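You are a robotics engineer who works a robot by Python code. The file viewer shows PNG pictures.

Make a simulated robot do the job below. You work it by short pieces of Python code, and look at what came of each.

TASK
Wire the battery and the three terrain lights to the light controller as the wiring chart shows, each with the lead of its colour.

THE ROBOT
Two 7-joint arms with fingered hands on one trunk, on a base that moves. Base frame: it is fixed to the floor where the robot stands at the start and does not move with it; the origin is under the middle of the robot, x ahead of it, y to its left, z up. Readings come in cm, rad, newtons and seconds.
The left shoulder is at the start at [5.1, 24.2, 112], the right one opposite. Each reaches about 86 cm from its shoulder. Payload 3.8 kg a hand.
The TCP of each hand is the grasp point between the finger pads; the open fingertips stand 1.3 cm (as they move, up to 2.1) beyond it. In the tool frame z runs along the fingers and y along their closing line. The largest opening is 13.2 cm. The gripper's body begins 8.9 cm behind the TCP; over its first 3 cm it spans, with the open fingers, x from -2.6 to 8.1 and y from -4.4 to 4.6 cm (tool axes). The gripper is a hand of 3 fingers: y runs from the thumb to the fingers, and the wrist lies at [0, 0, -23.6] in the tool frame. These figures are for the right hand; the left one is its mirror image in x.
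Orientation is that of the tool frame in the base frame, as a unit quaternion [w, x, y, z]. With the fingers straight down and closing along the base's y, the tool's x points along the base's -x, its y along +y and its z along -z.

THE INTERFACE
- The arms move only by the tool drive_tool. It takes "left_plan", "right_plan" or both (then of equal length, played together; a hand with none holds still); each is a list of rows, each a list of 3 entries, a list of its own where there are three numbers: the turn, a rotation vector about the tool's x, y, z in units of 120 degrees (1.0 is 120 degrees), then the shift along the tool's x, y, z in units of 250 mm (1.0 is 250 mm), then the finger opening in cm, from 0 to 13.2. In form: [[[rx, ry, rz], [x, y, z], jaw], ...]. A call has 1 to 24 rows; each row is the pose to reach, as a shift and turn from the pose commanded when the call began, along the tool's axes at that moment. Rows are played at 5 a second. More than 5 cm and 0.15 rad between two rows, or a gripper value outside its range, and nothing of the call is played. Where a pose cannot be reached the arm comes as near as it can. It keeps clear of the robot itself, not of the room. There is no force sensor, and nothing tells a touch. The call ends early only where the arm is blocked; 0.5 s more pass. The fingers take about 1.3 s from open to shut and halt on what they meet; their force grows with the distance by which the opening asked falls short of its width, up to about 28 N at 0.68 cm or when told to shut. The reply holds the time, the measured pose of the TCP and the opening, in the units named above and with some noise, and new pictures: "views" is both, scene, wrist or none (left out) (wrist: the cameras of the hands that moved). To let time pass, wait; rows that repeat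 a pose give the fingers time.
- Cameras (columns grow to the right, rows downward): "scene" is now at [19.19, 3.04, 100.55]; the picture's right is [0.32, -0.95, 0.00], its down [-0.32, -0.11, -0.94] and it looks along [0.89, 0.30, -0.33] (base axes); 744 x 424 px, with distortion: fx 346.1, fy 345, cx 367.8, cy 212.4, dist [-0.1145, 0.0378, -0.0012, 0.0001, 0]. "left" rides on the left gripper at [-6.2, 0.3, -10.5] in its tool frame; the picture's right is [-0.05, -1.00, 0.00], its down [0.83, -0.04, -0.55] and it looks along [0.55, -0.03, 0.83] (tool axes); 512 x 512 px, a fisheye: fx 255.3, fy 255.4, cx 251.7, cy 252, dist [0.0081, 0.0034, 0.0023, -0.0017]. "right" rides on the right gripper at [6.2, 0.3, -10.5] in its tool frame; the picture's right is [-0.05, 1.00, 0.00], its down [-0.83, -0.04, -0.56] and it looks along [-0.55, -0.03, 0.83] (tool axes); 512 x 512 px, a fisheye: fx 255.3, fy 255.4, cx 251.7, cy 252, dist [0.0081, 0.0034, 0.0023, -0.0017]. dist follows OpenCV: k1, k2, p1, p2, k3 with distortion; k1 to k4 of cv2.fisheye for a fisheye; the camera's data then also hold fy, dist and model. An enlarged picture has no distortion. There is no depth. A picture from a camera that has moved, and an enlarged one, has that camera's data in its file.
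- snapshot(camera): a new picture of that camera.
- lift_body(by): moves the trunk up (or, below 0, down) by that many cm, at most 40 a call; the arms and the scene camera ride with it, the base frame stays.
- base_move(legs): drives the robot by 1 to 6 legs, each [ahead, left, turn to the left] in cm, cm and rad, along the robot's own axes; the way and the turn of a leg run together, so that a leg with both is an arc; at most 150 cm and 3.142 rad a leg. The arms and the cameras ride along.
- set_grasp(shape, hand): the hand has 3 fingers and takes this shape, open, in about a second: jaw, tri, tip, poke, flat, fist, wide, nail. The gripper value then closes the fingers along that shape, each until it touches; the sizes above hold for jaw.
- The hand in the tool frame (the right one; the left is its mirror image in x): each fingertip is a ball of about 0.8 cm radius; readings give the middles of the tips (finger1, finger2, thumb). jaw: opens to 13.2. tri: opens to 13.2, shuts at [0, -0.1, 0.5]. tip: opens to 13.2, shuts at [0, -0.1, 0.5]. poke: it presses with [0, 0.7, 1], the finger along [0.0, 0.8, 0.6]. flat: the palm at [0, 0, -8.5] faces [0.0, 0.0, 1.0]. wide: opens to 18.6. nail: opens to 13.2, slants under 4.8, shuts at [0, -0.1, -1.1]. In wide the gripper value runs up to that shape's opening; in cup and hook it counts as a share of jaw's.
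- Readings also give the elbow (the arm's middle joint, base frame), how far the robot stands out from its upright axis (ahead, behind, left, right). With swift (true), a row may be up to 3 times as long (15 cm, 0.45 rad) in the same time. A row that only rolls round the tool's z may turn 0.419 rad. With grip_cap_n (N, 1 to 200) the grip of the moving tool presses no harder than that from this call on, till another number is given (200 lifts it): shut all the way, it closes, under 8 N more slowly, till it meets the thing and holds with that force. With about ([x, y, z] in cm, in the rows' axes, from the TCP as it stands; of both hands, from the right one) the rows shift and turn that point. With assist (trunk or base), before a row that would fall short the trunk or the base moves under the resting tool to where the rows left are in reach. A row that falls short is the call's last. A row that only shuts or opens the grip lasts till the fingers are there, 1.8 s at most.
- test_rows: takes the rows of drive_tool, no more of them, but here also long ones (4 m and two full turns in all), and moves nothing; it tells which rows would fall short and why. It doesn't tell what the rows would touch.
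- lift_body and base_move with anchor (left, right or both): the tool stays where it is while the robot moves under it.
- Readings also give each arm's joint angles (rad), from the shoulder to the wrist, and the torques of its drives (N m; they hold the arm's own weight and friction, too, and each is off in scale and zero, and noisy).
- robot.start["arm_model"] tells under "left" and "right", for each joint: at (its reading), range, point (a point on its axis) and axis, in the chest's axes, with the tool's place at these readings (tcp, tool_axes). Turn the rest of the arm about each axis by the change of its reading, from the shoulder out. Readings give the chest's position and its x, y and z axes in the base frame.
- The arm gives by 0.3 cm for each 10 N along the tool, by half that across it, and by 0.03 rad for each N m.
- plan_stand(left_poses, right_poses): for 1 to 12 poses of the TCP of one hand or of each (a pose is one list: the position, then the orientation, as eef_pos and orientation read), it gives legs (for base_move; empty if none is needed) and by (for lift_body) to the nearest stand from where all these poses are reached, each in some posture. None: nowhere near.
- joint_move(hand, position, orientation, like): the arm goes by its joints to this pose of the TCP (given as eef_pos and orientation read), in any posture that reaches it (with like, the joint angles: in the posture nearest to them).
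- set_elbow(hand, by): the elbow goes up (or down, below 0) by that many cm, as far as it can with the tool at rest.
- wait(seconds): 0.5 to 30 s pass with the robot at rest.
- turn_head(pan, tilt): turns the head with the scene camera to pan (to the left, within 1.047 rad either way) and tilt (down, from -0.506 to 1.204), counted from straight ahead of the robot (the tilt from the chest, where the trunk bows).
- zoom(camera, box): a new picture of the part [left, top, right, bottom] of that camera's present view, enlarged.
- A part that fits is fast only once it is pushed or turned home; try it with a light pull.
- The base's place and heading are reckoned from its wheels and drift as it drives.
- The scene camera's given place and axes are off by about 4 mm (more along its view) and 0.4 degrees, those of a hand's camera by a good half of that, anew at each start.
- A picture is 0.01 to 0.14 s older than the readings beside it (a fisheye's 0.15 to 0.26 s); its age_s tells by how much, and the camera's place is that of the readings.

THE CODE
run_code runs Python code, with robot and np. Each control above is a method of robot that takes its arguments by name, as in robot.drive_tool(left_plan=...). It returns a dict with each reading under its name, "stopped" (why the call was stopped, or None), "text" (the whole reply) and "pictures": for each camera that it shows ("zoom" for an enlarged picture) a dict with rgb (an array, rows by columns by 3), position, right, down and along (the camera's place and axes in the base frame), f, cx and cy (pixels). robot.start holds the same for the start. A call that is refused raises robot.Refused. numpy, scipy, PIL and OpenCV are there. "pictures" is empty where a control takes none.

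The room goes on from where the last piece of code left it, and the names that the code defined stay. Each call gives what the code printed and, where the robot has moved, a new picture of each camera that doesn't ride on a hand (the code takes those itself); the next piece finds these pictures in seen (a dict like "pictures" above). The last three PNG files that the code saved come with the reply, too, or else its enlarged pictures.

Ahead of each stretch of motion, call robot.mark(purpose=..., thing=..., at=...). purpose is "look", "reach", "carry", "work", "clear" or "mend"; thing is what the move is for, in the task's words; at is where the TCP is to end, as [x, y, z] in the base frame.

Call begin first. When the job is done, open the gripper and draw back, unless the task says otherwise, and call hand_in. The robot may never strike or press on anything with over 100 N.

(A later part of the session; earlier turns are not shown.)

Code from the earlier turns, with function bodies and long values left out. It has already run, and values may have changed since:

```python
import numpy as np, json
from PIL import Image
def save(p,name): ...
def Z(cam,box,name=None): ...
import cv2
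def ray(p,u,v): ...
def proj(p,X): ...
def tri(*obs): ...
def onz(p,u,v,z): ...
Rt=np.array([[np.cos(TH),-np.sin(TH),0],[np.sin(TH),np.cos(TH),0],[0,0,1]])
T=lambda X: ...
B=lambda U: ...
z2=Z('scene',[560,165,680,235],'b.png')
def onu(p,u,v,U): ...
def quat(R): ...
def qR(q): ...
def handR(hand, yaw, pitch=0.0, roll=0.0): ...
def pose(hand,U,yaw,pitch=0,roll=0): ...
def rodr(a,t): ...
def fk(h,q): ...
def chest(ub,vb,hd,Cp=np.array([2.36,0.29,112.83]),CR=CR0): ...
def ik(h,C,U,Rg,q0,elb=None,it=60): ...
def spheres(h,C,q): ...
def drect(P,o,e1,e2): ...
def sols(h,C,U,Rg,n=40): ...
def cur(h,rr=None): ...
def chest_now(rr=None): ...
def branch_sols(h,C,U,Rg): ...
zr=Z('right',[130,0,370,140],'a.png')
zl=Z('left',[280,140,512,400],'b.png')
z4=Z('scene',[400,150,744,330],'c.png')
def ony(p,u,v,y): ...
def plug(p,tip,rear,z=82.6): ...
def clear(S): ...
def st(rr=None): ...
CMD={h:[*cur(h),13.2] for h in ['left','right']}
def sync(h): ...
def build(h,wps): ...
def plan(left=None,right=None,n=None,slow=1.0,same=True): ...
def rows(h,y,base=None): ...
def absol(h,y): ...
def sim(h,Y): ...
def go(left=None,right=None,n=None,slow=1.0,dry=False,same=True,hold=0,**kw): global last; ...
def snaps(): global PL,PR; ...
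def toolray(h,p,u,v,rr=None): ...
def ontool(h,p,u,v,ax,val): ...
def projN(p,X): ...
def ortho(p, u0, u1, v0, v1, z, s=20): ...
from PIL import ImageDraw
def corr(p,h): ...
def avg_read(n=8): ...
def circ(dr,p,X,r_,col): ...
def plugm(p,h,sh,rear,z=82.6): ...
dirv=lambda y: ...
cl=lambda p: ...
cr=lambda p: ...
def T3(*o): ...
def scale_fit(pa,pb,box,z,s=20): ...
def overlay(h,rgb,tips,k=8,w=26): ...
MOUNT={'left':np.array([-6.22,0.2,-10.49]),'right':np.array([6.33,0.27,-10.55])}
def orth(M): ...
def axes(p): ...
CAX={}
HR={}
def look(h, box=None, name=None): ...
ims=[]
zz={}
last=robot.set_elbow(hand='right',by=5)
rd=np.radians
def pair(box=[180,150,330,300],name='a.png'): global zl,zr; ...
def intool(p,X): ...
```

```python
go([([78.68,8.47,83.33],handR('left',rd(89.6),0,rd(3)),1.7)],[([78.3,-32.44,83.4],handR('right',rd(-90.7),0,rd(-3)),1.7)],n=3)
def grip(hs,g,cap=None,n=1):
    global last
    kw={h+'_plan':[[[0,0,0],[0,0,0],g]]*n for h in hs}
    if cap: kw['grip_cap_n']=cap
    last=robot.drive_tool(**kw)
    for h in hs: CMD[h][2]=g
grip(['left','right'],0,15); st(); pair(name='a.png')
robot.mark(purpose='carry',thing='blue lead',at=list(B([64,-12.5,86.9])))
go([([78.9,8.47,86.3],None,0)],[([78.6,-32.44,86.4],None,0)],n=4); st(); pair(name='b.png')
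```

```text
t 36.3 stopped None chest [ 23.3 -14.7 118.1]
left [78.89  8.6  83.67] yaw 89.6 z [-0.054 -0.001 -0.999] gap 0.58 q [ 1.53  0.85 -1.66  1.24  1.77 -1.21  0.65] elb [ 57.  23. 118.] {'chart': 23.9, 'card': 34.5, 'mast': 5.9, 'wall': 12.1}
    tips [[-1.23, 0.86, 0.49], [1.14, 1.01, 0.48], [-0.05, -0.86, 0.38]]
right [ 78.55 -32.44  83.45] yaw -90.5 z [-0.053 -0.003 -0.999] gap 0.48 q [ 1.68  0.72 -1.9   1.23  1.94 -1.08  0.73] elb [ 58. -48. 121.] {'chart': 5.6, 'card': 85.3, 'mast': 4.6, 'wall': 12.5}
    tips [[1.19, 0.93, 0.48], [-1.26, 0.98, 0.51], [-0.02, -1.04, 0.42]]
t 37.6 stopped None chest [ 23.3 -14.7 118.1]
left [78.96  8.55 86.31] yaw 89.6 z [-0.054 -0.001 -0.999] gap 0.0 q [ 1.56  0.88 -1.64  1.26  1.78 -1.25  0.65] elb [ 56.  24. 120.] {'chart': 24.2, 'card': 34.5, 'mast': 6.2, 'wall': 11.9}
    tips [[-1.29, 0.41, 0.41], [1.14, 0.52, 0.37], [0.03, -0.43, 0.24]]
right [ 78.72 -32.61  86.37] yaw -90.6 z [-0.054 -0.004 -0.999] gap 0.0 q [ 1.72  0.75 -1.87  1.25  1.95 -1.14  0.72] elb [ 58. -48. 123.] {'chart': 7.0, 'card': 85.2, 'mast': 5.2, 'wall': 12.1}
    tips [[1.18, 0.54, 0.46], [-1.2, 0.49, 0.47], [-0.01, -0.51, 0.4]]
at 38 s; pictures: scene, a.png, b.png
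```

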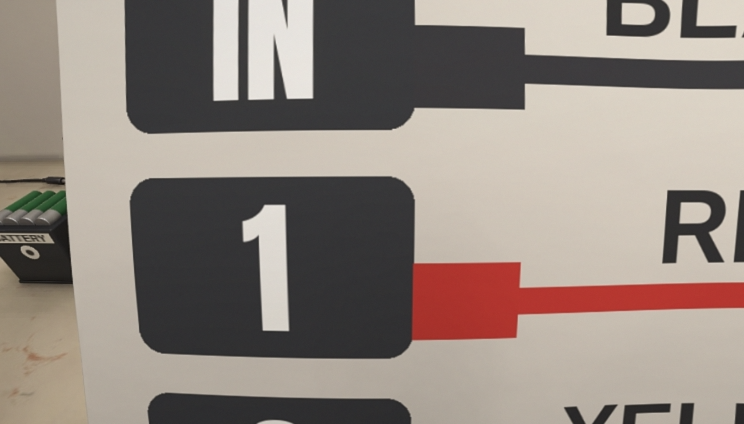

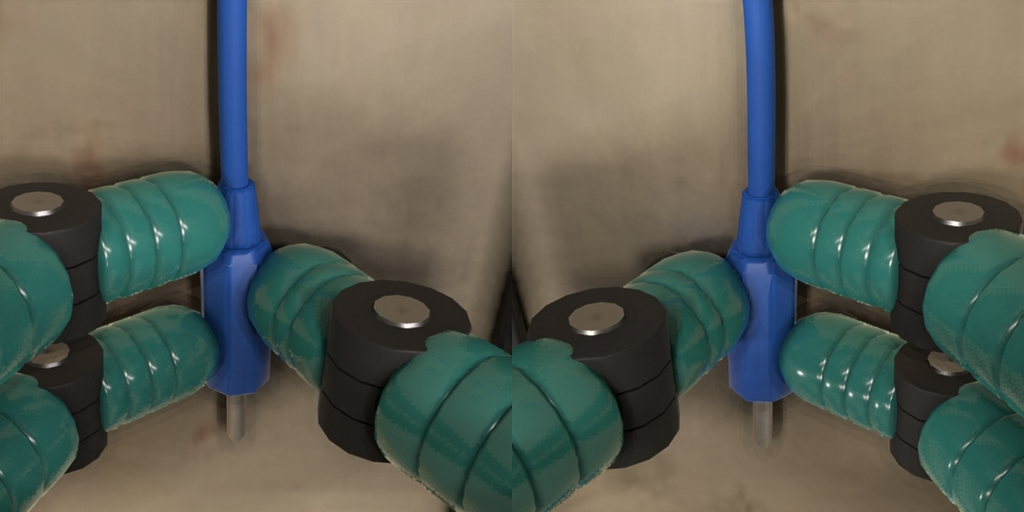

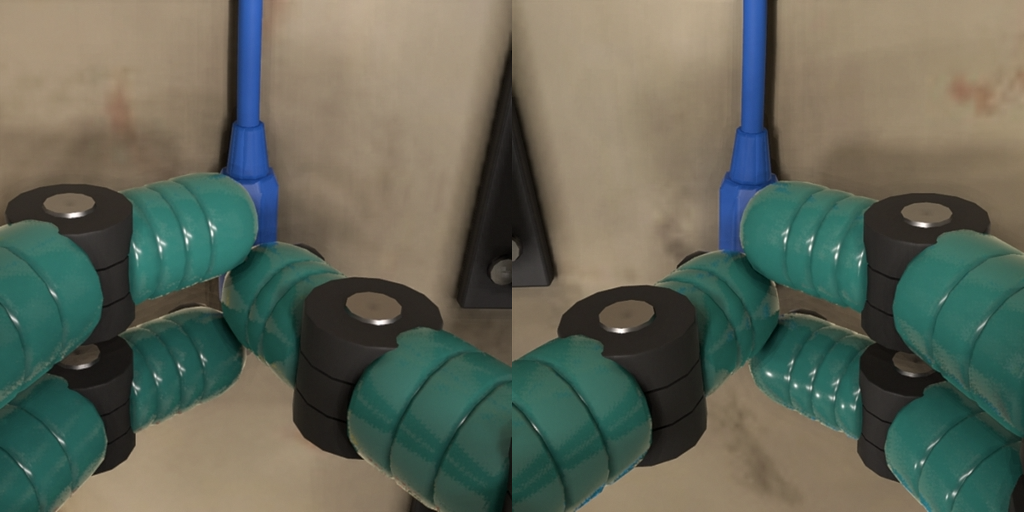

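```python
robot.mark(purpose='mend',thing='blue lead',at=list(B([79.3,8.5,82.4])))
go([([82,8.47,87.6],handR('left',rd(89.6)),4)],[([81.7,-32.44,87.6],handR('right',rd(-90.7)),4)],n=4)
pair(name='b.png'); zlB,zrB=zl,zr
last=robot.set_grasp(shape='nail',hand='left'); last=robot.set_grasp(shape='nail',hand='right')
CMD['left'][2]=CMD['right'][2]=13.2
go([([81.6,8.47,87.0],None,2.2)],[([81.3,-32.44,87.0],None,2.2)],n=6,grip_cap_n=5)
st(); snaps(); pair([200,130,350,280] ); zr=look('right',[150,130,300,280]); Image.fromarray(np.hstack([zl['rgb'],zr['rgb']])).save('a.png')
```

```text
t 42.4 stopped None chest [ 23.4 -14.8 118.2]
left [81.71  8.42 87.08] yaw 89.7 z [-0.001  0.002 -1.   ] gap 4.88 q [ 1.59  0.85 -1.65  1.18  1.78 -1.23  0.62] elb [ 57.  22. 120.] {'chart': 23.6, 'card': 35.5, 'mast': 8.3, 'wall': 10.3}
    tips [[-1.26, 2.56, -1.03], [1.25, 2.49, -0.99], [-0.03, -3.77, -0.43]]
right [ 81.33 -32.55  86.87] yaw -90.6 z [ 0.001 -0.002 -1.   ] gap 4.87 q [ 1.73  0.72 -1.88  1.17  1.95 -1.12  0.69] elb [ 59. -48. 123.] {'chart': 6.8, 'card': 85.6, 'mast': 7.3, 'wall': 10.5}
    tips [[1.21, 2.71, -1.04], [-1.15, 2.51, -1.1], [0.03, -3.72, -0.4]]
at 43 s; pictures: scene, b.png, both.png, a.png
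```

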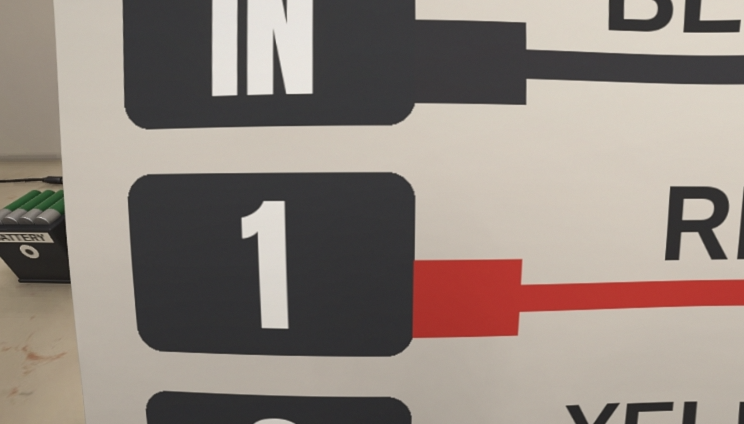

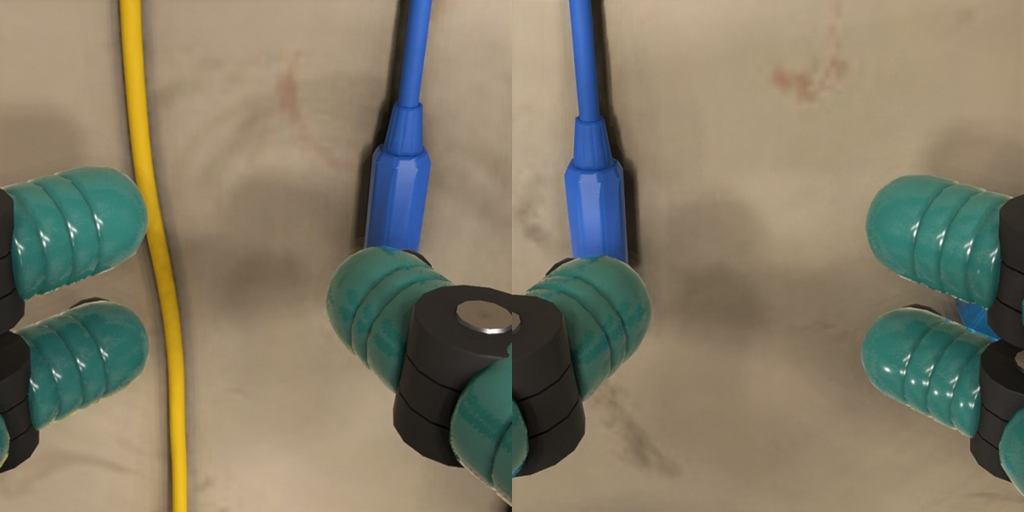

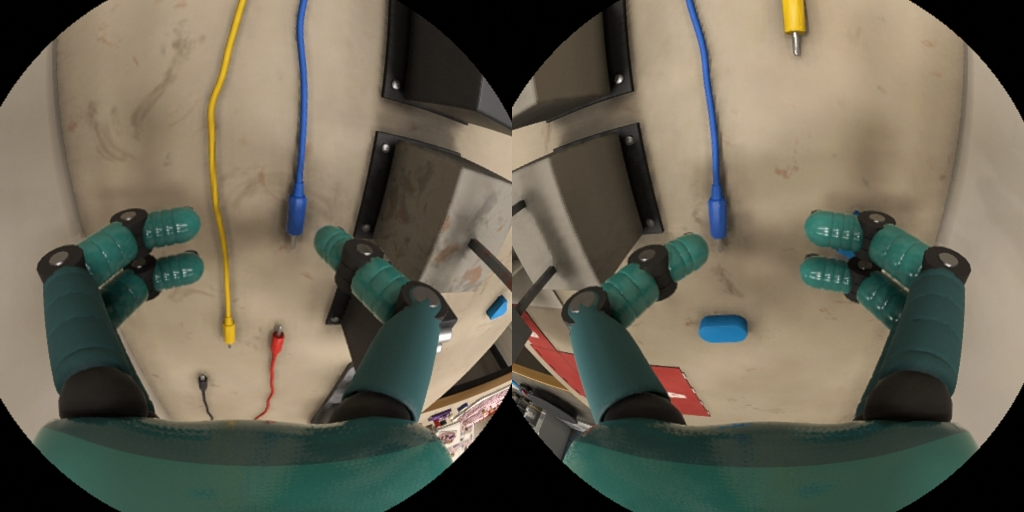

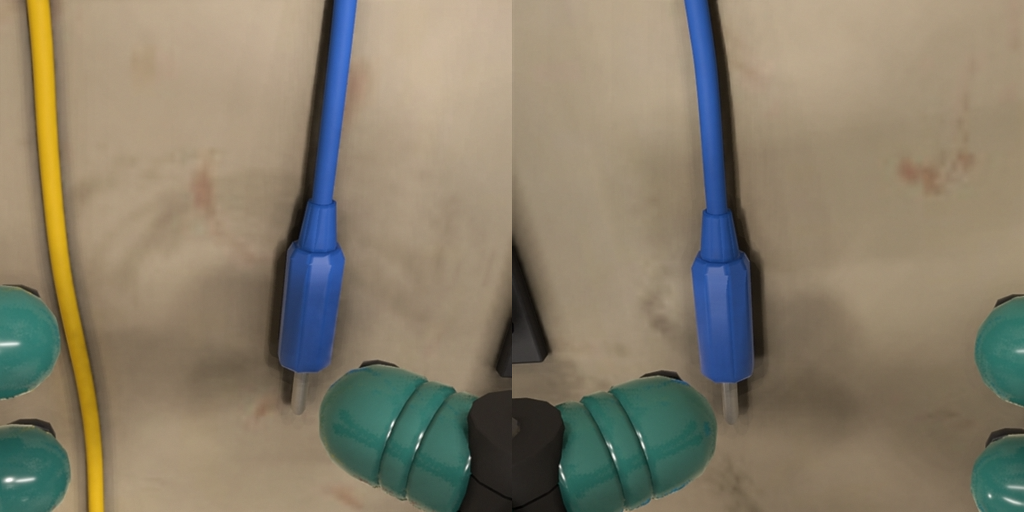

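```python
def pm(p,tip,sh,rel,z):
    a,b,c=[T(onz(p,*uv,z)) for uv in (tip,sh,rel)]; d=a-c; y=np.arctan2(d[1],d[0])
    print('shoulder',b,'yaw',np.degrees(y).round(1),'len',np.linalg.norm(d).round(2),'pin',np.linalg.norm(a-b).round(2)); return b,y
sL,yL=pm(zl,(298,415),(304,366),(324,204),82.65); sR,yR=pm(zr,(219,424),(217,376),(204,213),82.7)
gL=sL-2.05*dirv(yL); gR=sR-2.05*dirv(yR); print(gL,gR)
go([([gL[0]+1.6,gL[1],86.2],None,2.1),([gL[0]+0.5,gL[1],84.6],handR('left',yL,0,rd(5)),2.1)],[([gR[0]+1.6,gR[1],86.2],None,2.1),([gR[0]+0.5,gR[1],84.6],handR('right',yR,0,rd(-5)),2.1)],n=6,grip_cap_n=200)
st(); snaps(); pair([170,150,330,310])
```

```text
shoulder [78.46 10.53 82.65] yaw 91.9 len 4.9 pin 1.28
shoulder [ 78.1  -34.58  82.7 ] yaw -95.6 len 4.99 pin 1.29
[78.52690312  8.481092   82.65      ] [ 78.30113748 -32.53989125  82.7       ]
t 44.4 stopped None chest [ 23.4 -14.8 118.2]
left [79.29  8.39 84.62] yaw 91.9 z [-0.086 -0.002 -0.996] gap 2.06 q [ 1.54  0.83 -1.65  1.18  1.8  -1.26  0.64] elb [ 57.  22. 119.] {'chart': 23.4, 'card': 35.2, 'mast': 6.8, 'wall': 10.9}
    tips [[-1.25, 1.9, -1.08], [1.19, 1.8, -1.0], [-0.04, -2.03, -1.18]]
right [ 78.95 -32.6   84.43] yaw -95.7 z [-0.09   0.012 -0.996] gap 2.04 q [ 1.68  0.72 -1.87  1.17  1.99 -1.15  0.75] elb [ 59. -48. 121.] {'chart': 5.5, 'card': 85.9, 'mast': 5.5, 'wall': 11.1}
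    tips [[1.15, 1.93, -1.13], [-1.17, 1.84, -1.09], [-0.01, -1.98, -1.2]]
at 44 s; pictures: scene, both.png, a.png
```

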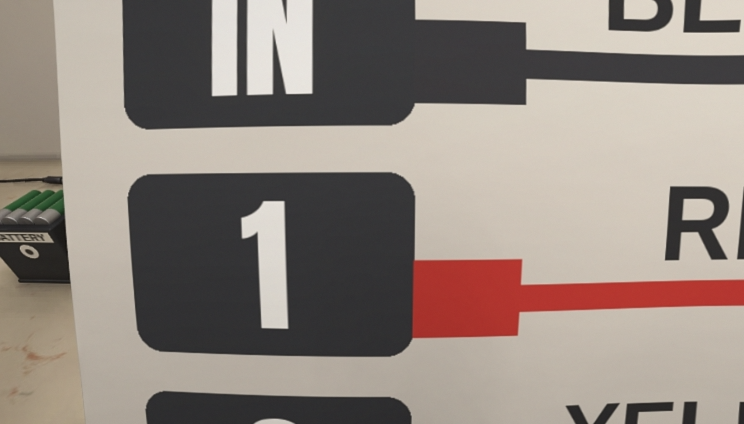

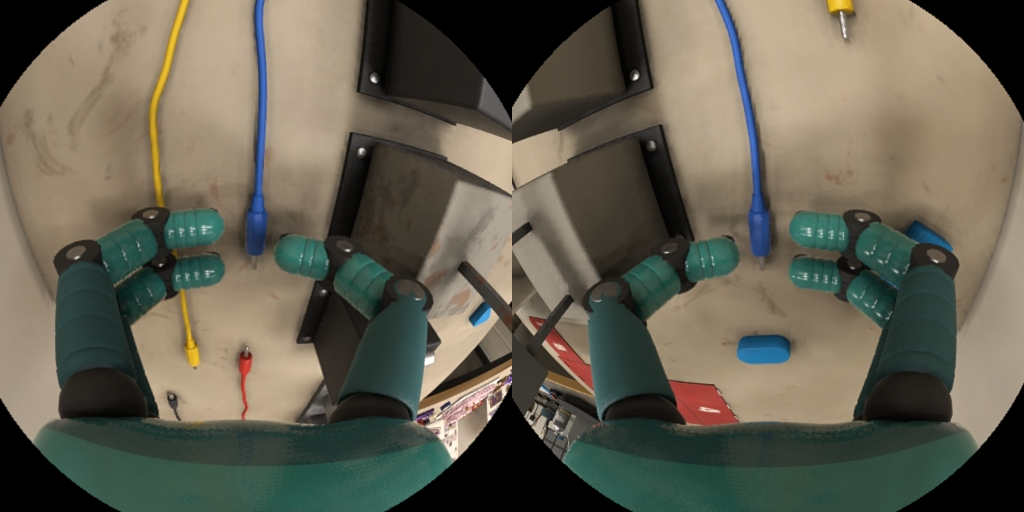

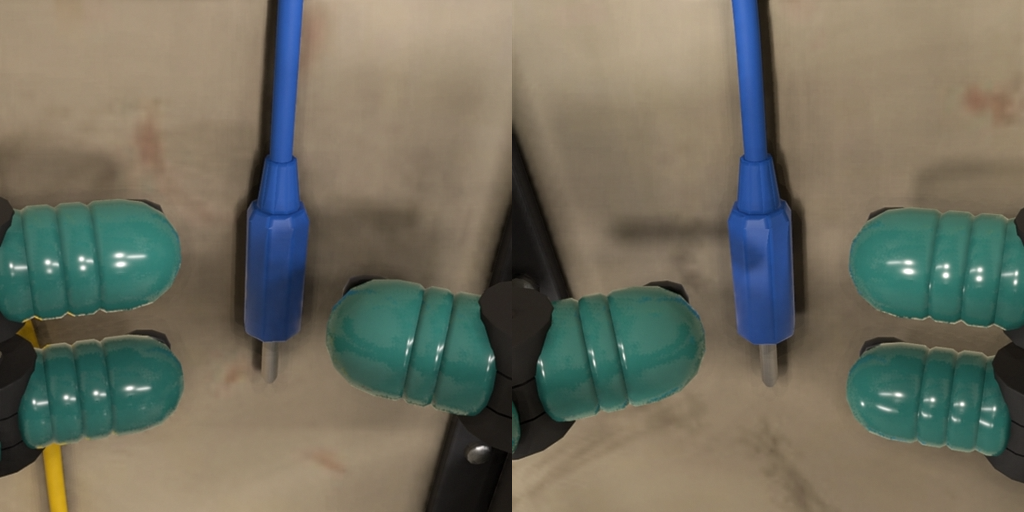

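```python
sL,yL=pm(zl,(270,383),(272,337),(283,160),82.65); sR,yR=pm(zr,(258,387),(255,338),(244,160),82.7)
gL=sL-2.05*dirv(yL); gR=sR-2.05*dirv(yR); print(gL,gR)
go([([gL[0]+0.42,gL[1],83.4],handR('left',yL,0,rd(7)),2.1),([gL[0]+0.42,gL[1],82.4],None,2.1),([max(79.3,gL[0]+0.6),gL[1],81.8],handR('left',yL),2.1)],
   [([gR[0]+0.42,gR[1],83.4],handR('right',yR,0,rd(-7)),2.1),([gR[0]+0.42,gR[1],82.45],None,2.1),([max(79.05,gR[0]+0.6),gR[1],81.85],handR('right',yR),2.1)],n=8)
st(); print(last['left_joint torques'],last['right_joint torques']); pair([170,150,330,310])
```

```text
shoulder [78.33 10.72 82.65] yaw 92.6 len 4.92 pin 1.18
shoulder [ 78.11 -34.65  82.7 ] yaw -96.1 len 5.01 pin 1.25
[78.42157516  8.67204639 82.65      ] [ 78.32694753 -32.61151189  82.7       ]
t 46.6 stopped None chest [ 23.4 -14.7 118.2]
left [79.49  8.69 81.91] yaw 92.6 z [-0.    -0.003 -1.   ] gap 2.06 q [ 1.52  0.86 -1.7   1.26  1.73 -1.12  0.73] elb [ 57.  23. 118.] {'chart': 23.8, 'card': 34.3, 'mast': 5.9, 'wall': 12.6}
    tips [[-1.25, 1.9, -1.08], [1.15, 1.94, -1.07], [-0.04, -2.03, -1.18]]
right [ 79.28 -32.7   81.83] yaw -96.1 z [-0.01   0.007 -1.   ] gap 2.04 q [ 1.67  0.72 -1.92  1.23  1.91 -1.01  0.83] elb [ 59. -48. 121.] {'chart': 5.2, 'card': 85.9, 'mast': 4.9, 'wall': 12.5}
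    tips [[1.23, 1.76, -1.12], [-1.17, 1.84, -1.09], [0.0, -1.95, -1.23]]
[17.5, 6.05, 5.02, -1.35, -0.03, -0.01, -0.13] [15.54, 4.65, 3.84, 0.15, 0.48, -0.73, -0.03]
at 47 s; pictures: scene, a.png
```

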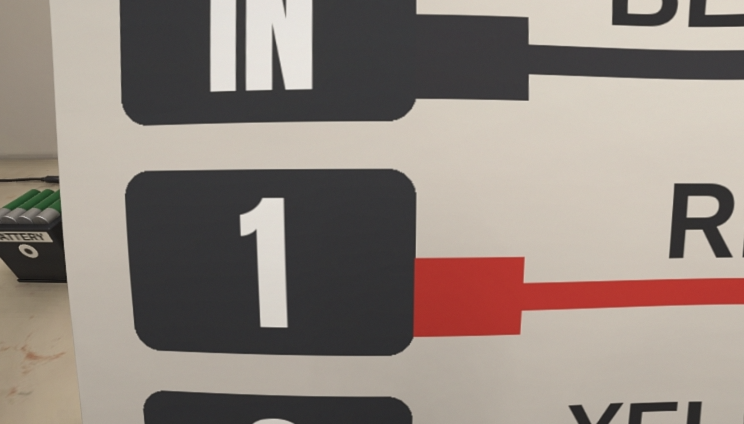

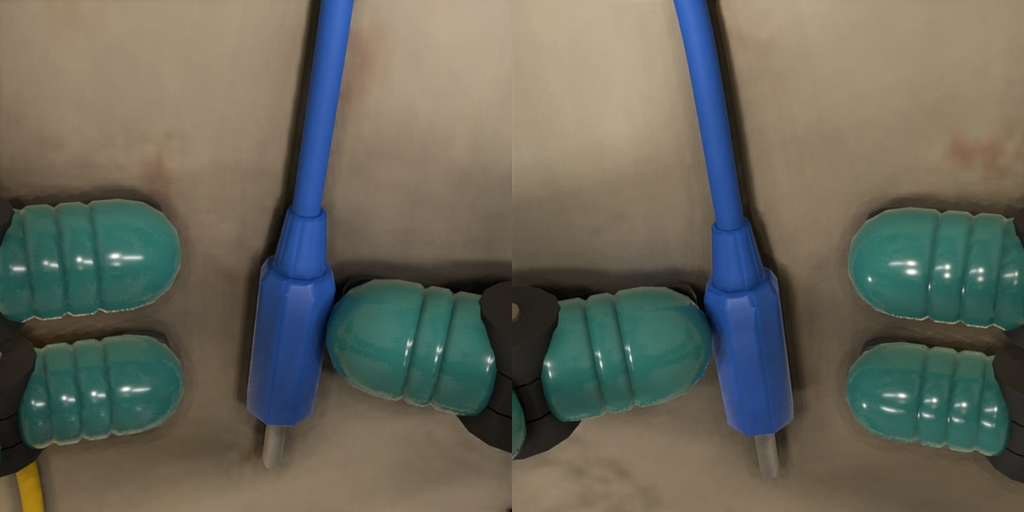

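```python
for p,z,pts in [(zl,82.6,[(279,418),(272,470),(309,212)]),(zr,82.65,[(248,428),(257,479),(219,226)])]:
    print([intool(p,T(onz(p,*uv,z))).tolist() for uv in pts])
go([(CMD['left'][0]+[0,0,-0.25],)],[(CMD['right'][0]+[0.3,0,-0.22],)],n=1)
print(last['left_joint torques'],last['right_joint torques'])
grip(['left','right'],0,5); st(); print(last['left_joint torques'],last['right_joint torques']); pair([170,150,330,310])
```

```text
[[2.0, -0.52, -0.81], [3.21, -0.48, -0.81], [-1.8, -0.7, -0.8]]
[[-2.17, -0.4, -0.81], [-3.39, -0.32, -0.81], [1.64, -0.58, -0.79]]
[16.34, 5.65, 4.72, -1.1, -0.04, -0.09, -0.07] [16.68, 5.15, 4.27, -0.74, 0.22, -0.41, 0.01]
t 48.7 stopped None chest [ 23.4 -14.6 118. ]
left [79.37  8.68 81.68] yaw 92.6 z [-0.    -0.003 -1.   ] gap 0.95 q [ 1.52  0.86 -1.7   1.26  1.73 -1.12  0.73] elb [ 57.  24. 118.] {'chart': 23.9, 'card': 34.1, 'mast': 5.9, 'wall': 12.6}
    tips [[-1.26, 1.04, -1.11], [1.21, 1.22, -1.09], [-0.01, -1.51, -1.19]]
right [ 79.38 -32.65  81.7 ] yaw -96.0 z [-0.002  0.006 -1.   ] gap 0.9 q [ 1.67  0.72 -1.92  1.23  1.9  -1.    0.83] elb [ 59. -48. 120.] {'chart': 5.0, 'card': 85.9, 'mast': 5.0, 'wall': 12.5}
    tips [[1.21, 1.03, -1.09], [-1.2, 1.16, -1.1], [0.0, -1.55, -1.19]]
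[15.99, 6.03, 4.56, -0.9, -0.08, 0.02, -0.1] [17.53, 5.63, 4.61, -1.35, -0.05, 0.01, 0.08]
at 49 s; pictures: scene, a.png
```

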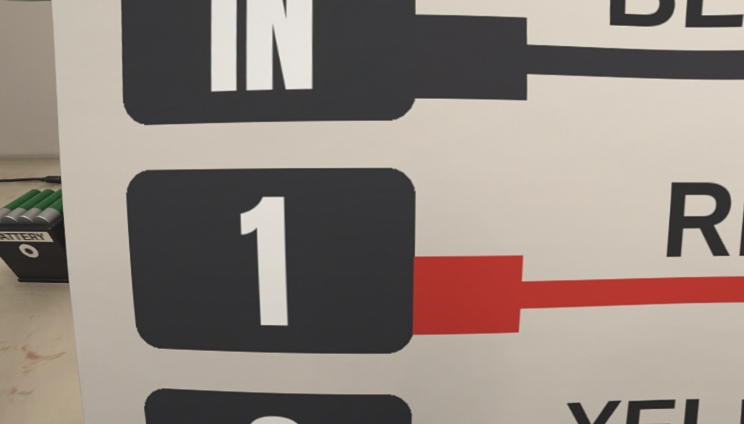

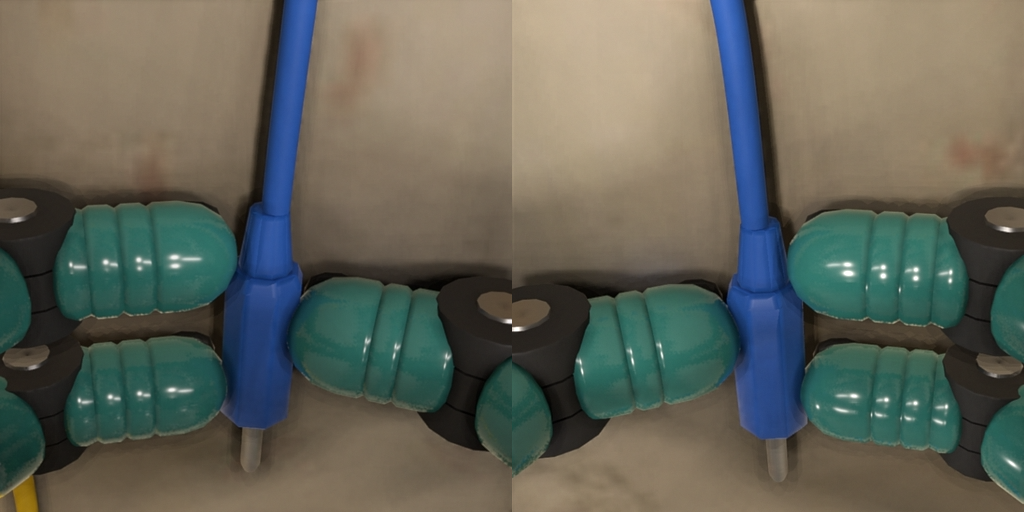

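```python
robot.mark(purpose='carry',thing='blue lead',at=list(B([64.5,-12.5,85.5])))
go([(CMD['left'][0]+[0.2,0,4],)],[(CMD['right'][0]+[0.2,0,4],)],n=6); st(); snaps(); pair([170,150,330,310])
```

```text
t 50.4 stopped None chest [ 23.4 -14.6 118.1]
left [79.48  8.85 85.54] yaw 92.6 z [-0.    -0.003 -1.   ] gap 0.79 q [ 1.57  0.9  -1.67  1.31  1.74 -1.18  0.73] elb [ 56.  24. 120.] {'chart': 24.2, 'card': 34.1, 'mast': 6.0, 'wall': 12.5}
    tips [[-1.26, 1.04, -1.11], [1.16, 1.08, -1.1], [0.05, -1.43, -1.31]]
right [ 79.61 -32.73  85.55] yaw -95.8 z [-0.002  0.006 -1.   ] gap 0.75 q [ 1.74  0.76 -1.92  1.27  1.94 -1.05  0.83] elb [ 58. -48. 123.] {'chart': 7.2, 'card': 85.6, 'mast': 5.2, 'wall': 12.3}
    tips [[1.21, 1.03, -1.09], [-1.15, 0.96, -1.1], [0.0, -1.55, -1.19]]
at 50 s; pictures: scene, both.png, a.png
```

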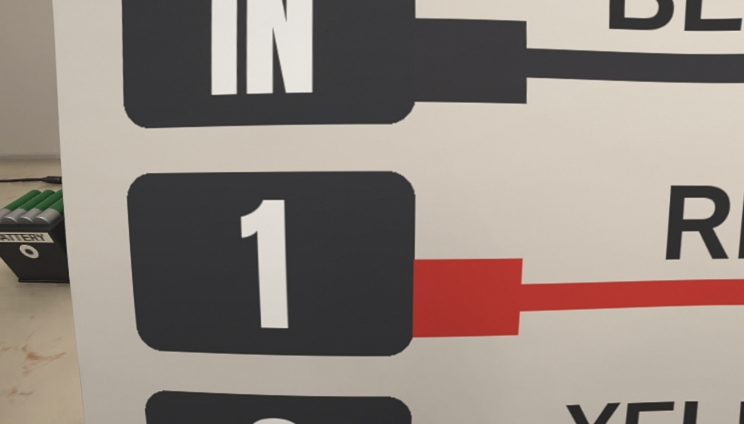

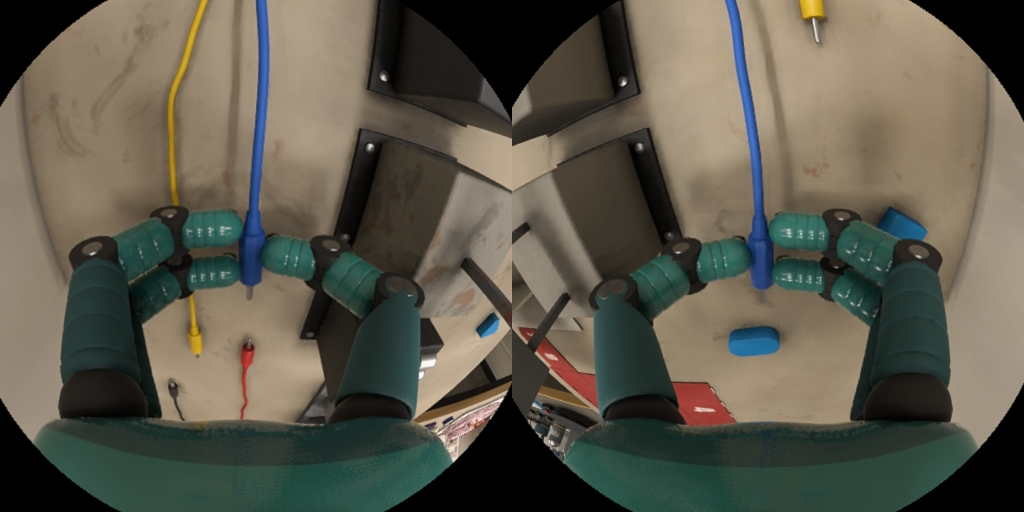

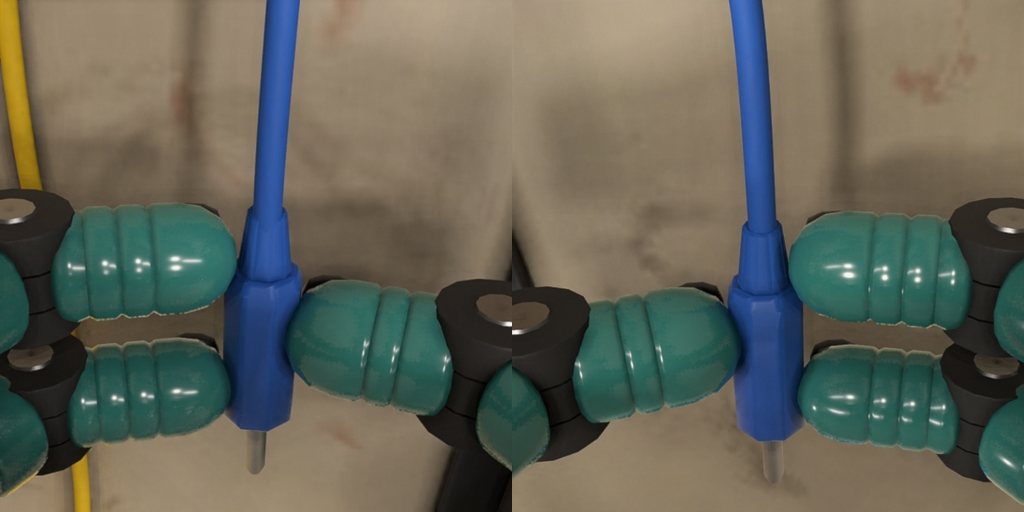

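```python
last=robot.turn_head(pan=0.72,tilt=0.35); PS=last['pictures']['scene']; print(T(PS['position']))
```

```text
[ 42.8   -8.5  108.03]
at 52 s; pictures: scene
```

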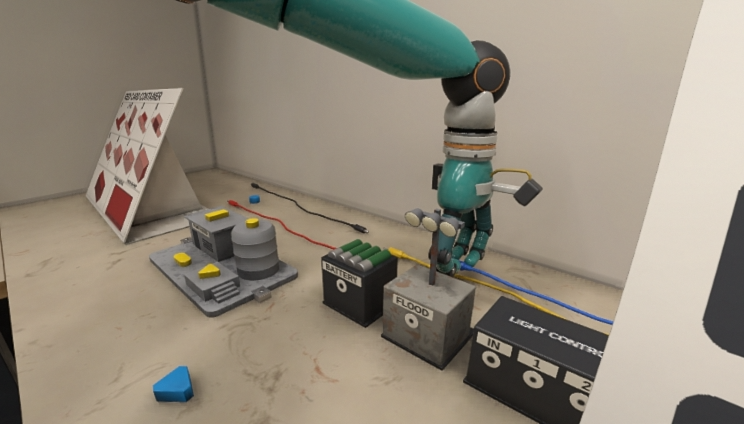

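```python
Lw=[([79.3,8.3,98],handR('left',rd(90))),([74,7.8,105.5],None),([64,6.5,106],handR('left',rd(70)))]
Rw=[([79.3,-32.3,98],handR('right',rd(-90))),([74.5,-32.3,105.5],None),([65,-32.3,106],handR('right',rd(-70)))]
_=go(Lw,Rw,slow=1.6,dry=True)
go(Lw,Rw,slow=1.6); st(); snaps()
```

```text
rows 12
sim left err 0.0001 {'chart': 11.4, 'card': 34.3, 'mast': 6.3, 'wall': 12.5} q [ 1.92  1.32 -1.51  2.04  1.92 -1.47  0.74] elb [ 48.  31. 132.]
sim right err 0.0001 {'chart': 7.9, 'card': 84.1, 'mast': 5.7, 'wall': 12.5} q [ 2.15  1.19 -1.8   1.98  2.02 -1.31  0.73] elb [ 49. -57. 136.]
every row is in reach
left fingertips at the last pose, as now bent (base frame): [[63.1, 15.4, 107.2], [63.6, 17.7, 107.2], [60.9, 17.0, 107.4]]
right fingertips at the last pose, as now bent (base frame): [[69.8, -20.0, 107.0], [70.9, -22.1, 107.1], [68.2, -22.3, 107.1]]
t 55.3 stopped None chest [ 23.3 -14.7 118.2]
left [ 64.47   6.56 106.2 ] yaw 70.1 z [-0.004 -0.    -1.   ] gap 0.79 q [ 1.92  1.31 -1.53  2.01  1.93 -1.47  0.72] elb [ 48.  31. 132.] {'chart': 11.7, 'card': 36.9, 'mast': 16.9, 'wall': 27.5}
    tips [[-1.26, 1.04, -1.11], [1.16, 1.08, -1.1], [0.05, -1.43, -1.31]]
right [ 65.18 -32.56 105.79] yaw -69.7 z [-0.002  0.001 -1.   ] gap 0.65 q [ 2.14  1.19 -1.8   1.97  2.01 -1.31  0.72] elb [ 49. -57. 136.] {'chart': 7.9, 'card': 85.0, 'mast': 17.1, 'wall': 26.8}
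    tips [[1.21, 1.03, -1.09], [-1.15, 0.96, -1.1], [0.05, -1.39, -1.23]]
at 55 s; pictures: scene, both.png
```

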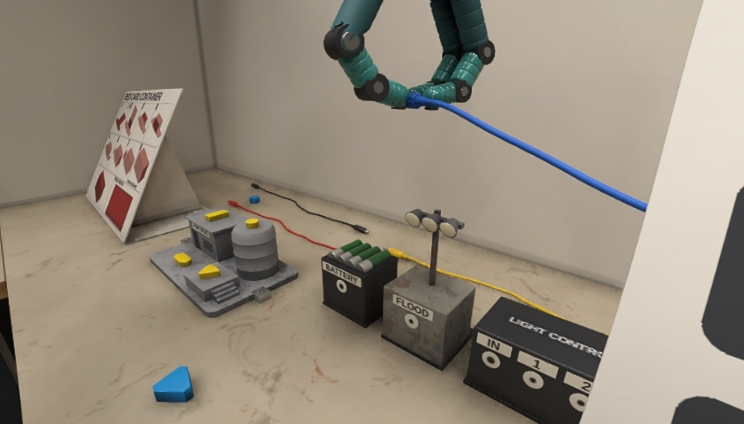

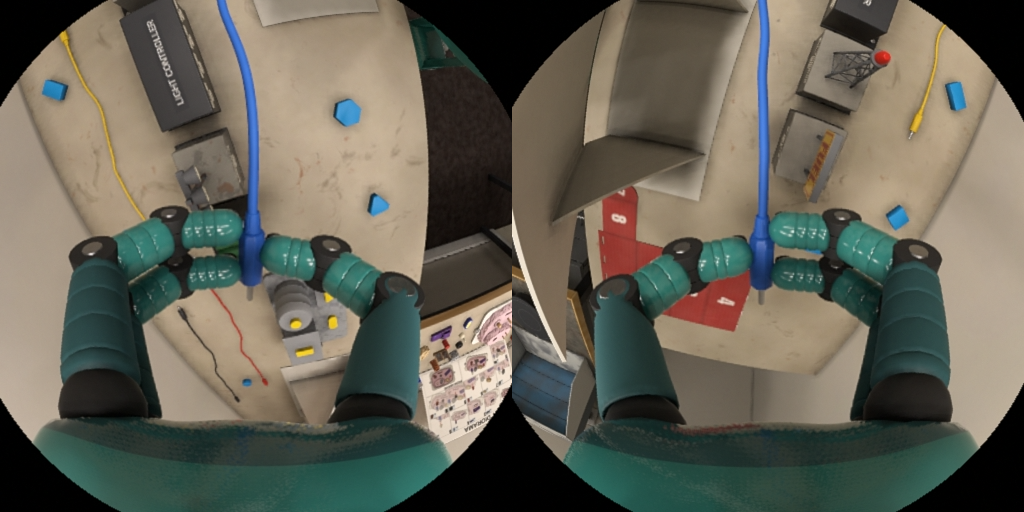

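```python
robot.mark(purpose='carry',thing='blue lead',at=list(B([62,-12.7,85.6])))
Lw=[([63.3,2.5,97],handR('left',rd(45))),([62.2,-4,89.5],handR('left',rd(18))),([61.8,-12.7,86.3],handR('left',0))]
Rw=[([64.3,-31.5,98],handR('right',rd(-45))),([62.8,-31,91.5],handR('right',rd(-18))),([62.0,-30.5,88.5],handR('right',0))]
_=go(Lw,Rw,slow=1.5,dry=True)
```

```text
rows 14
sim left err 0.0 {'chart': 2.6, 'card': 34.5, 'mast': 5.8, 'wall': 28.1} q [ 1.67  0.62 -1.64  1.87  1.52 -1.21  0.02] elb [ 59.  15. 121.]
sim right err 0.0 {'chart': 2.9, 'card': 84.6, 'mast': 4.6, 'wall': 27.1} q [ 1.81  1.02 -1.88  2.09  1.58 -1.03 -0.19] elb [ 54. -55. 127.]
every row is in reach
left fingertips at the last pose, as now bent (base frame): [[62.2, -3.8, 87.5], [64.5, -3.5, 87.5], [62.9, -1.2, 87.7]]
right fingertips at the last pose, as now bent (base frame): [[64.9, -19.5, 89.5], [67.2, -19.1, 89.5], [66.4, -21.6, 89.6]]
at 55 s; pictures: scene
```

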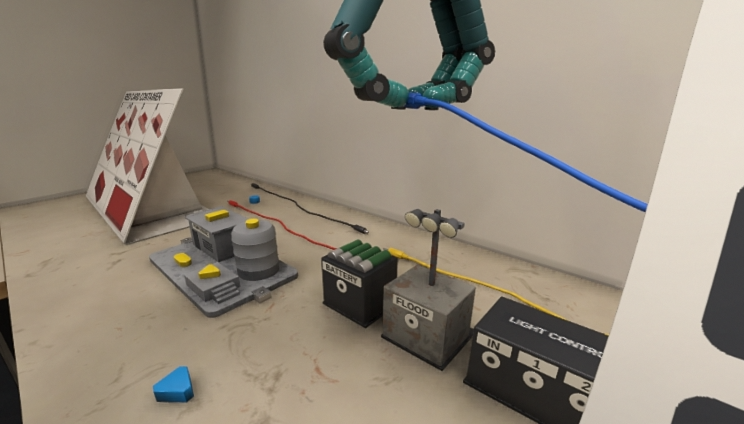

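```python
go(Lw,Rw,slow=1.5); st(); snaps(); pair([170,200,330,360])
print(last['left_joint torques'],last['right_joint torques'])
```

```text
t 58.6 stopped None chest [ 23.3 -14.7 118.2]
left [ 61.64 -12.59  86.49] yaw 0.2 z [-0.004 -0.002 -1.   ] gap 0.74 q [ 1.66  0.63 -1.63  1.88  1.52 -1.22  0.02] elb [ 59.  15. 120.] {'chart': 2.5, 'card': 41.6, 'mast': 6.9, 'wall': 30.3}
    tips [[-1.26, 1.04, -1.11], [1.16, 1.08, -1.1], [-0.05, -1.28, -1.23]]
right [ 62.22 -30.71  88.3 ] yaw 0.2 z [ 0.  0. -1.] gap 0.65 q [ 1.8   1.03 -1.87  2.09  1.58 -1.04 -0.2 ] elb [ 54. -55. 127.] {'chart': 3.0, 'card': 86.2, 'mast': 4.4, 'wall': 29.9}
    tips [[1.21, 1.03, -1.09], [-1.15, 0.96, -1.1], [0.05, -1.39, -1.23]]
[15.96, 4.45, 6.01, 0.31, -0.13, 0.15, -0.06] [13.49, 3.2, 5.68, -0.06, -0.01, -0.01, 0.07]
at 59 s; pictures: scene, both.png, a.png
```

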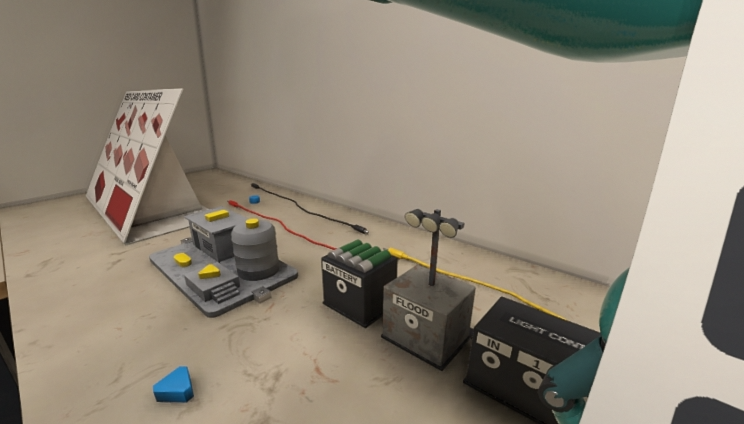

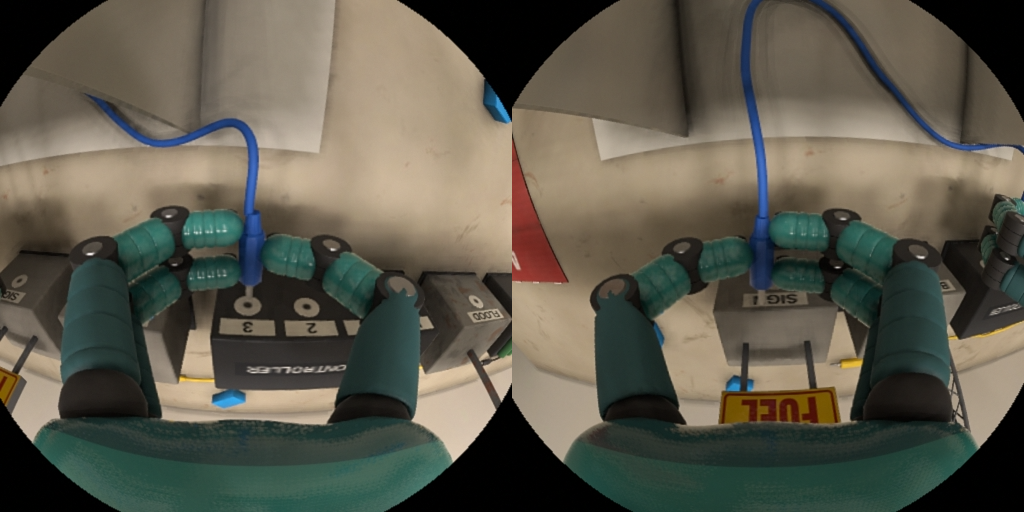

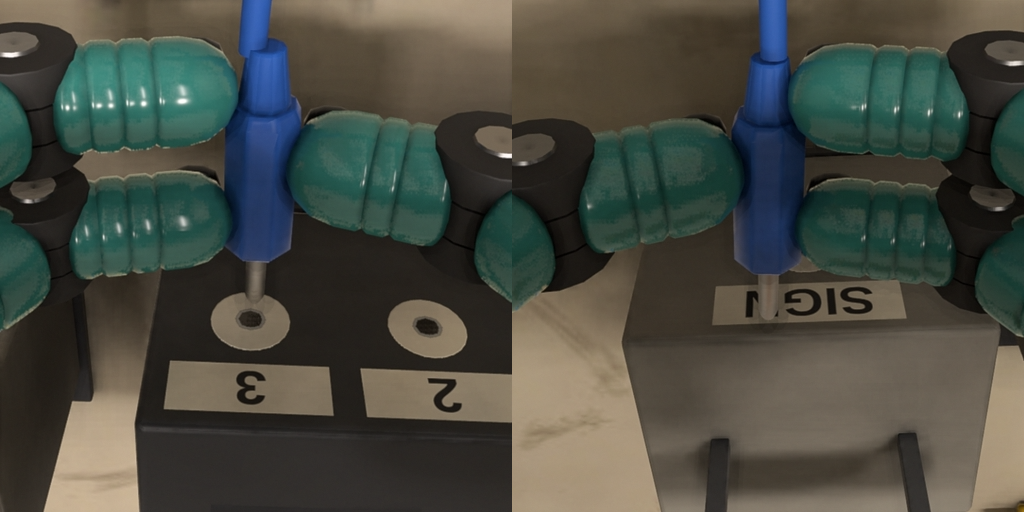

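```python
from scipy.optimize import least_squares
print('plate bottom',onu(z2,233,340,66.5),onu(z2,233,340,66.7),'plate top',onu(z2,235,328,66.5),'IN',onu(z2,407,188,66.7))
def ring(p,u,v,r=70):
    # centre of the pale ring by an ellipse fit to its outer edge
    g=p['rgb'].astype(float).mean(2); g=cv2.GaussianBlur(g,(0,0),0.8); pts=[]
    from scipy.ndimage import map_coordinates as mc
    for a in np.linspace(0,2*np.pi,90,endpoint=False):
        t=np.arange(r*0.3,r,0.25); s=mc(g,[v+t*np.sin(a),u+t*np.cos(a)],order=1); d=-np.gradient(s); i=np.argmax(d)
        pts.append((u+t[i]*np.cos(a),v+t[i]*np.sin(a),d[i]))
    pts=np.array(pts); P=pts[pts[:,2]>0.3*np.median(pts[:,2]),:2]
    best=None; rg=np.random.default_rng(1)
    def res(e,P):
        (cx,cy),(a,b),an=e; an=np.radians(an); d=P-[cx,cy]; x=d@[np.cos(an),np.sin(an)]; y=d@[-np.sin(an),np.cos(an)]
        return (np.hypot(x/(a/2),y/(b/2))-1)*(a+b)/4
    for k in range(300):
        e=cv2.fitEllipse(P[rg.choice(len(P),6,replace=False)].astype(np.float32))
        if min(e[1])<5: continue
        m=np.abs(res(e,P))<0.7
        if best is None or m.sum()>best.sum(): best=m
    return P[best]
def ring3(p,P,U=66.7):
    Q=np.array([(lambda o,d:o+d*(U-o[0])/d[0])(Rt.T@ray(p,*a)[0],Rt.T@ray(p,*a)[1]) for a in P])[:,1:]
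    f=least_squares(lambda x:np.hypot(*(Q-x[:2]).T)-x[2],[*Q.mean(0),0.75]); return np.r_[U,f.x[:2]].round(3),round(f.x[2],3),len(P),round(float(np.std(f.fun)),3)
zs=look('left',[215,255,335,375],'a.png'); print(zs['f'],zs['U'])
print('scene IN',ring3(z2,ring(z2,407,188,70)),'1',ring3(z2,ring(z2,626,222,75)))
for uv in [(435,236),(508,252),(588,270),(676,291)]: print('z4',ring3(z4,ring(z4,*uv,30)))
print('3',ring3(zl,ring(zl,250,321,55)),'2',ring3(zl,ring(zl,427,328,55)))
print('flood',onu(look('left'),476,302,66.7))
for z in (-0.9,-0.8,-0.7):
    o,d=ray(zl,255,303); print(z,[intool(zl,T(onz(zl,*uv,zl['U'][2]-z))).tolist() for uv in [(255,303),(258,254),(269,46)]])
```

```text
plate bottom [66.5  0.2 82.3] [66.7   0.19 82.23] plate top [66.5   0.23 82.6 ] IN [66.7  -2.   86.37]
965.8 [ 61.8 -12.7  86.3]
scene IN (array([66.7  , -1.995, 86.385]), np.float64(0.8), 90, 0.004) 1 (array([66.7  , -5.613, 86.38 ]), np.float64(0.8), 89, 0.004)
z4 (array([66.7  , -1.961, 86.348]), np.float64(0.81), 90, 0.01)
z4 (array([66.7  , -5.574, 86.34 ]), np.float64(0.804), 89, 0.009)
z4 (array([66.7 , -9.19, 86.33]), np.float64(0.807), 88, 0.008)
z4 (array([ 66.7  , -12.812,  86.319]), np.float64(0.803), 88, 0.008)
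3 (array([ 66.7  , -12.542,  85.911]), np.float64(0.814), 80, 0.006) 2 (array([66.7  , -8.891, 85.923]), np.float64(0.812), 88, 0.005)
flood [66.7   6.62 86.09]
-0.9 [[3.17, -0.17, -0.91], [2.03, -0.17, -0.91], [-1.8, -0.14, -0.89]]
-0.8 [[3.27, -0.18, -0.81], [2.12, -0.17, -0.81], [-1.75, -0.14, -0.79]]
-0.7 [[3.37, -0.18, -0.71], [2.2, -0.18, -0.71], [-1.71, -0.14, -0.69]]
at 59 s; pictures: a.png
```

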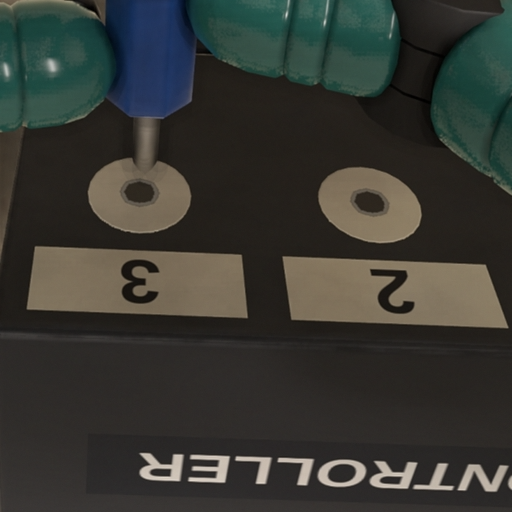

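```python
robot.mark(purpose='work',thing='blue lead into socket 3',at=list(B([64.55,-12.72,85.15])))
go(left=[([62.3,-12.72,85.4],),([63.05,-12.72,85.15],)],n=4); st(); print(last['left_joint torques'])
zs=look('left',[220,250,330,360],'a.png')
for z in (-0.92,): 
    print('pred tip',proj(zs,B(zs['U']+zs['R']@np.array([3.15,-0.17,z]))).round(0),'pred hole',proj(zs,B([66.545,-12.547,86.07])).round(0),'pred 2',proj(zs,B([66.545,-8.947,86.07])).round(0))
```

```text
t 59.6 stopped None chest [ 23.3 -14.7 118.2]
left [ 63.08 -12.69  85.5 ] yaw 0.3 z [-0.004 -0.004 -1.   ] gap 0.74 q [ 1.65  0.61 -1.63  1.81  1.52 -1.21 -0.03] elb [ 59.  15. 120.] {'chart': 3.7, 'card': 41.7, 'mast': 5.8, 'wall': 28.9}
    tips [[-1.26, 1.04, -1.11], [1.16, 1.08, -1.1], [-0.05, -1.28, -1.23]]
right [ 62.21 -30.69  88.3 ] yaw 0.1 z [ 0.  0. -1.] gap 0.65 q [ 1.8   1.03 -1.87  2.09  1.58 -1.04 -0.2 ] elb [ 54. -55. 127.] {'chart': 3.0, 'card': 86.2, 'mast': 4.4, 'wall': 29.9}
    tips [[1.21, 1.03, -1.09], [-1.15, 0.96, -1.1], [0.05, -1.39, -1.23]]
[15.42, 4.49, 6.26, -0.28, 0.05, 0.02, -0.13]
pred tip [135. 214.] pred hole [133. 234.] pred 2 [422. 247.]
at 60 s; pictures: scene, a.png
```

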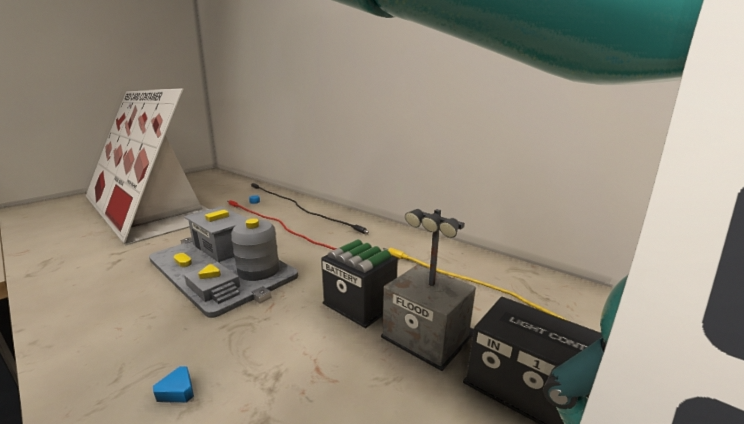

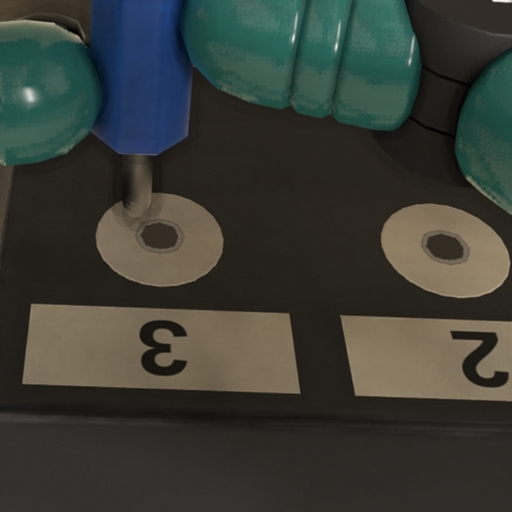

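```python
def sock(p,uvs,r=90,sp=3.6):
    # socket position (first ring) in this picture's frame; depth from ring radius 0.8 and, with two rings, their spacing
    o=Rt.T@p['position']; rs=[ring3(p,ring(p,*uv,r)) for uv in uvs]
    k1=0.8/np.mean([a[1] for a in rs]); k=k1
    if len(rs)>1: k2=sp/np.linalg.norm(rs[0][0]-rs[1][0]); k=0.3*k1+0.7*k2; print('k',round(k1,4),round(k2,4))
    print([(a[1],a[2],a[3]) for a in rs])
    return (o+(rs[0][0]-o)*k).round(3)
S=sock(zs,[(159,237),(445,249)]); print(S)
def tipw(p,uv,z):
    o,d=ray(p,*uv); o=p['R'].T@(Rt.T@o-p['U']); d=p['R'].T@Rt.T@d; t=o+d*(z-o[2])/d[2]; return t.round(3),(p['U']+p['R']@t).round(3)
print(tipw(zs,(135,216),-0.92))
```

```text
k 0.9969 0.9978
[(np.float64(0.801), 81, 0.004), (np.float64(0.804), 69, 0.004)]
[ 66.675 -12.209  85.962]
(array([ 3.189, -0.17 , -0.92 ]), array([ 66.241, -12.533,  86.059]))
at 60 s; pictures: none, as the robot has not moved
```

```python
def nudge(h,d,n=1,**kw): return go(**{h:[(CMD[h][0]+np.array(d,float),)]},n=n,**kw)
nudge('left',[0.15,0.32,-0.1]); print(last['left_joint torques'],cur('left')[0].round(2))
zs=look('left',[220,250,330,360],'a.png')
S=sock(zs,[(137,228),(425,240)]); print(S,tipw(zs,(135,216),-0.92))
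```

```text
[15.05, 4.74, 6.13, -0.21, -0.05, 0.05, -0.13] [ 63.29 -12.36  85.27]
k 0.9697 0.969
[(np.float64(0.824), 82, 0.004), (np.float64(0.826), 79, 0.004)]
[ 66.401 -12.089  86.003] (array([ 3.19 , -0.171, -0.92 ]), array([ 66.391, -12.213,  85.965]))
at 60 s; pictures: scene, a.png
```

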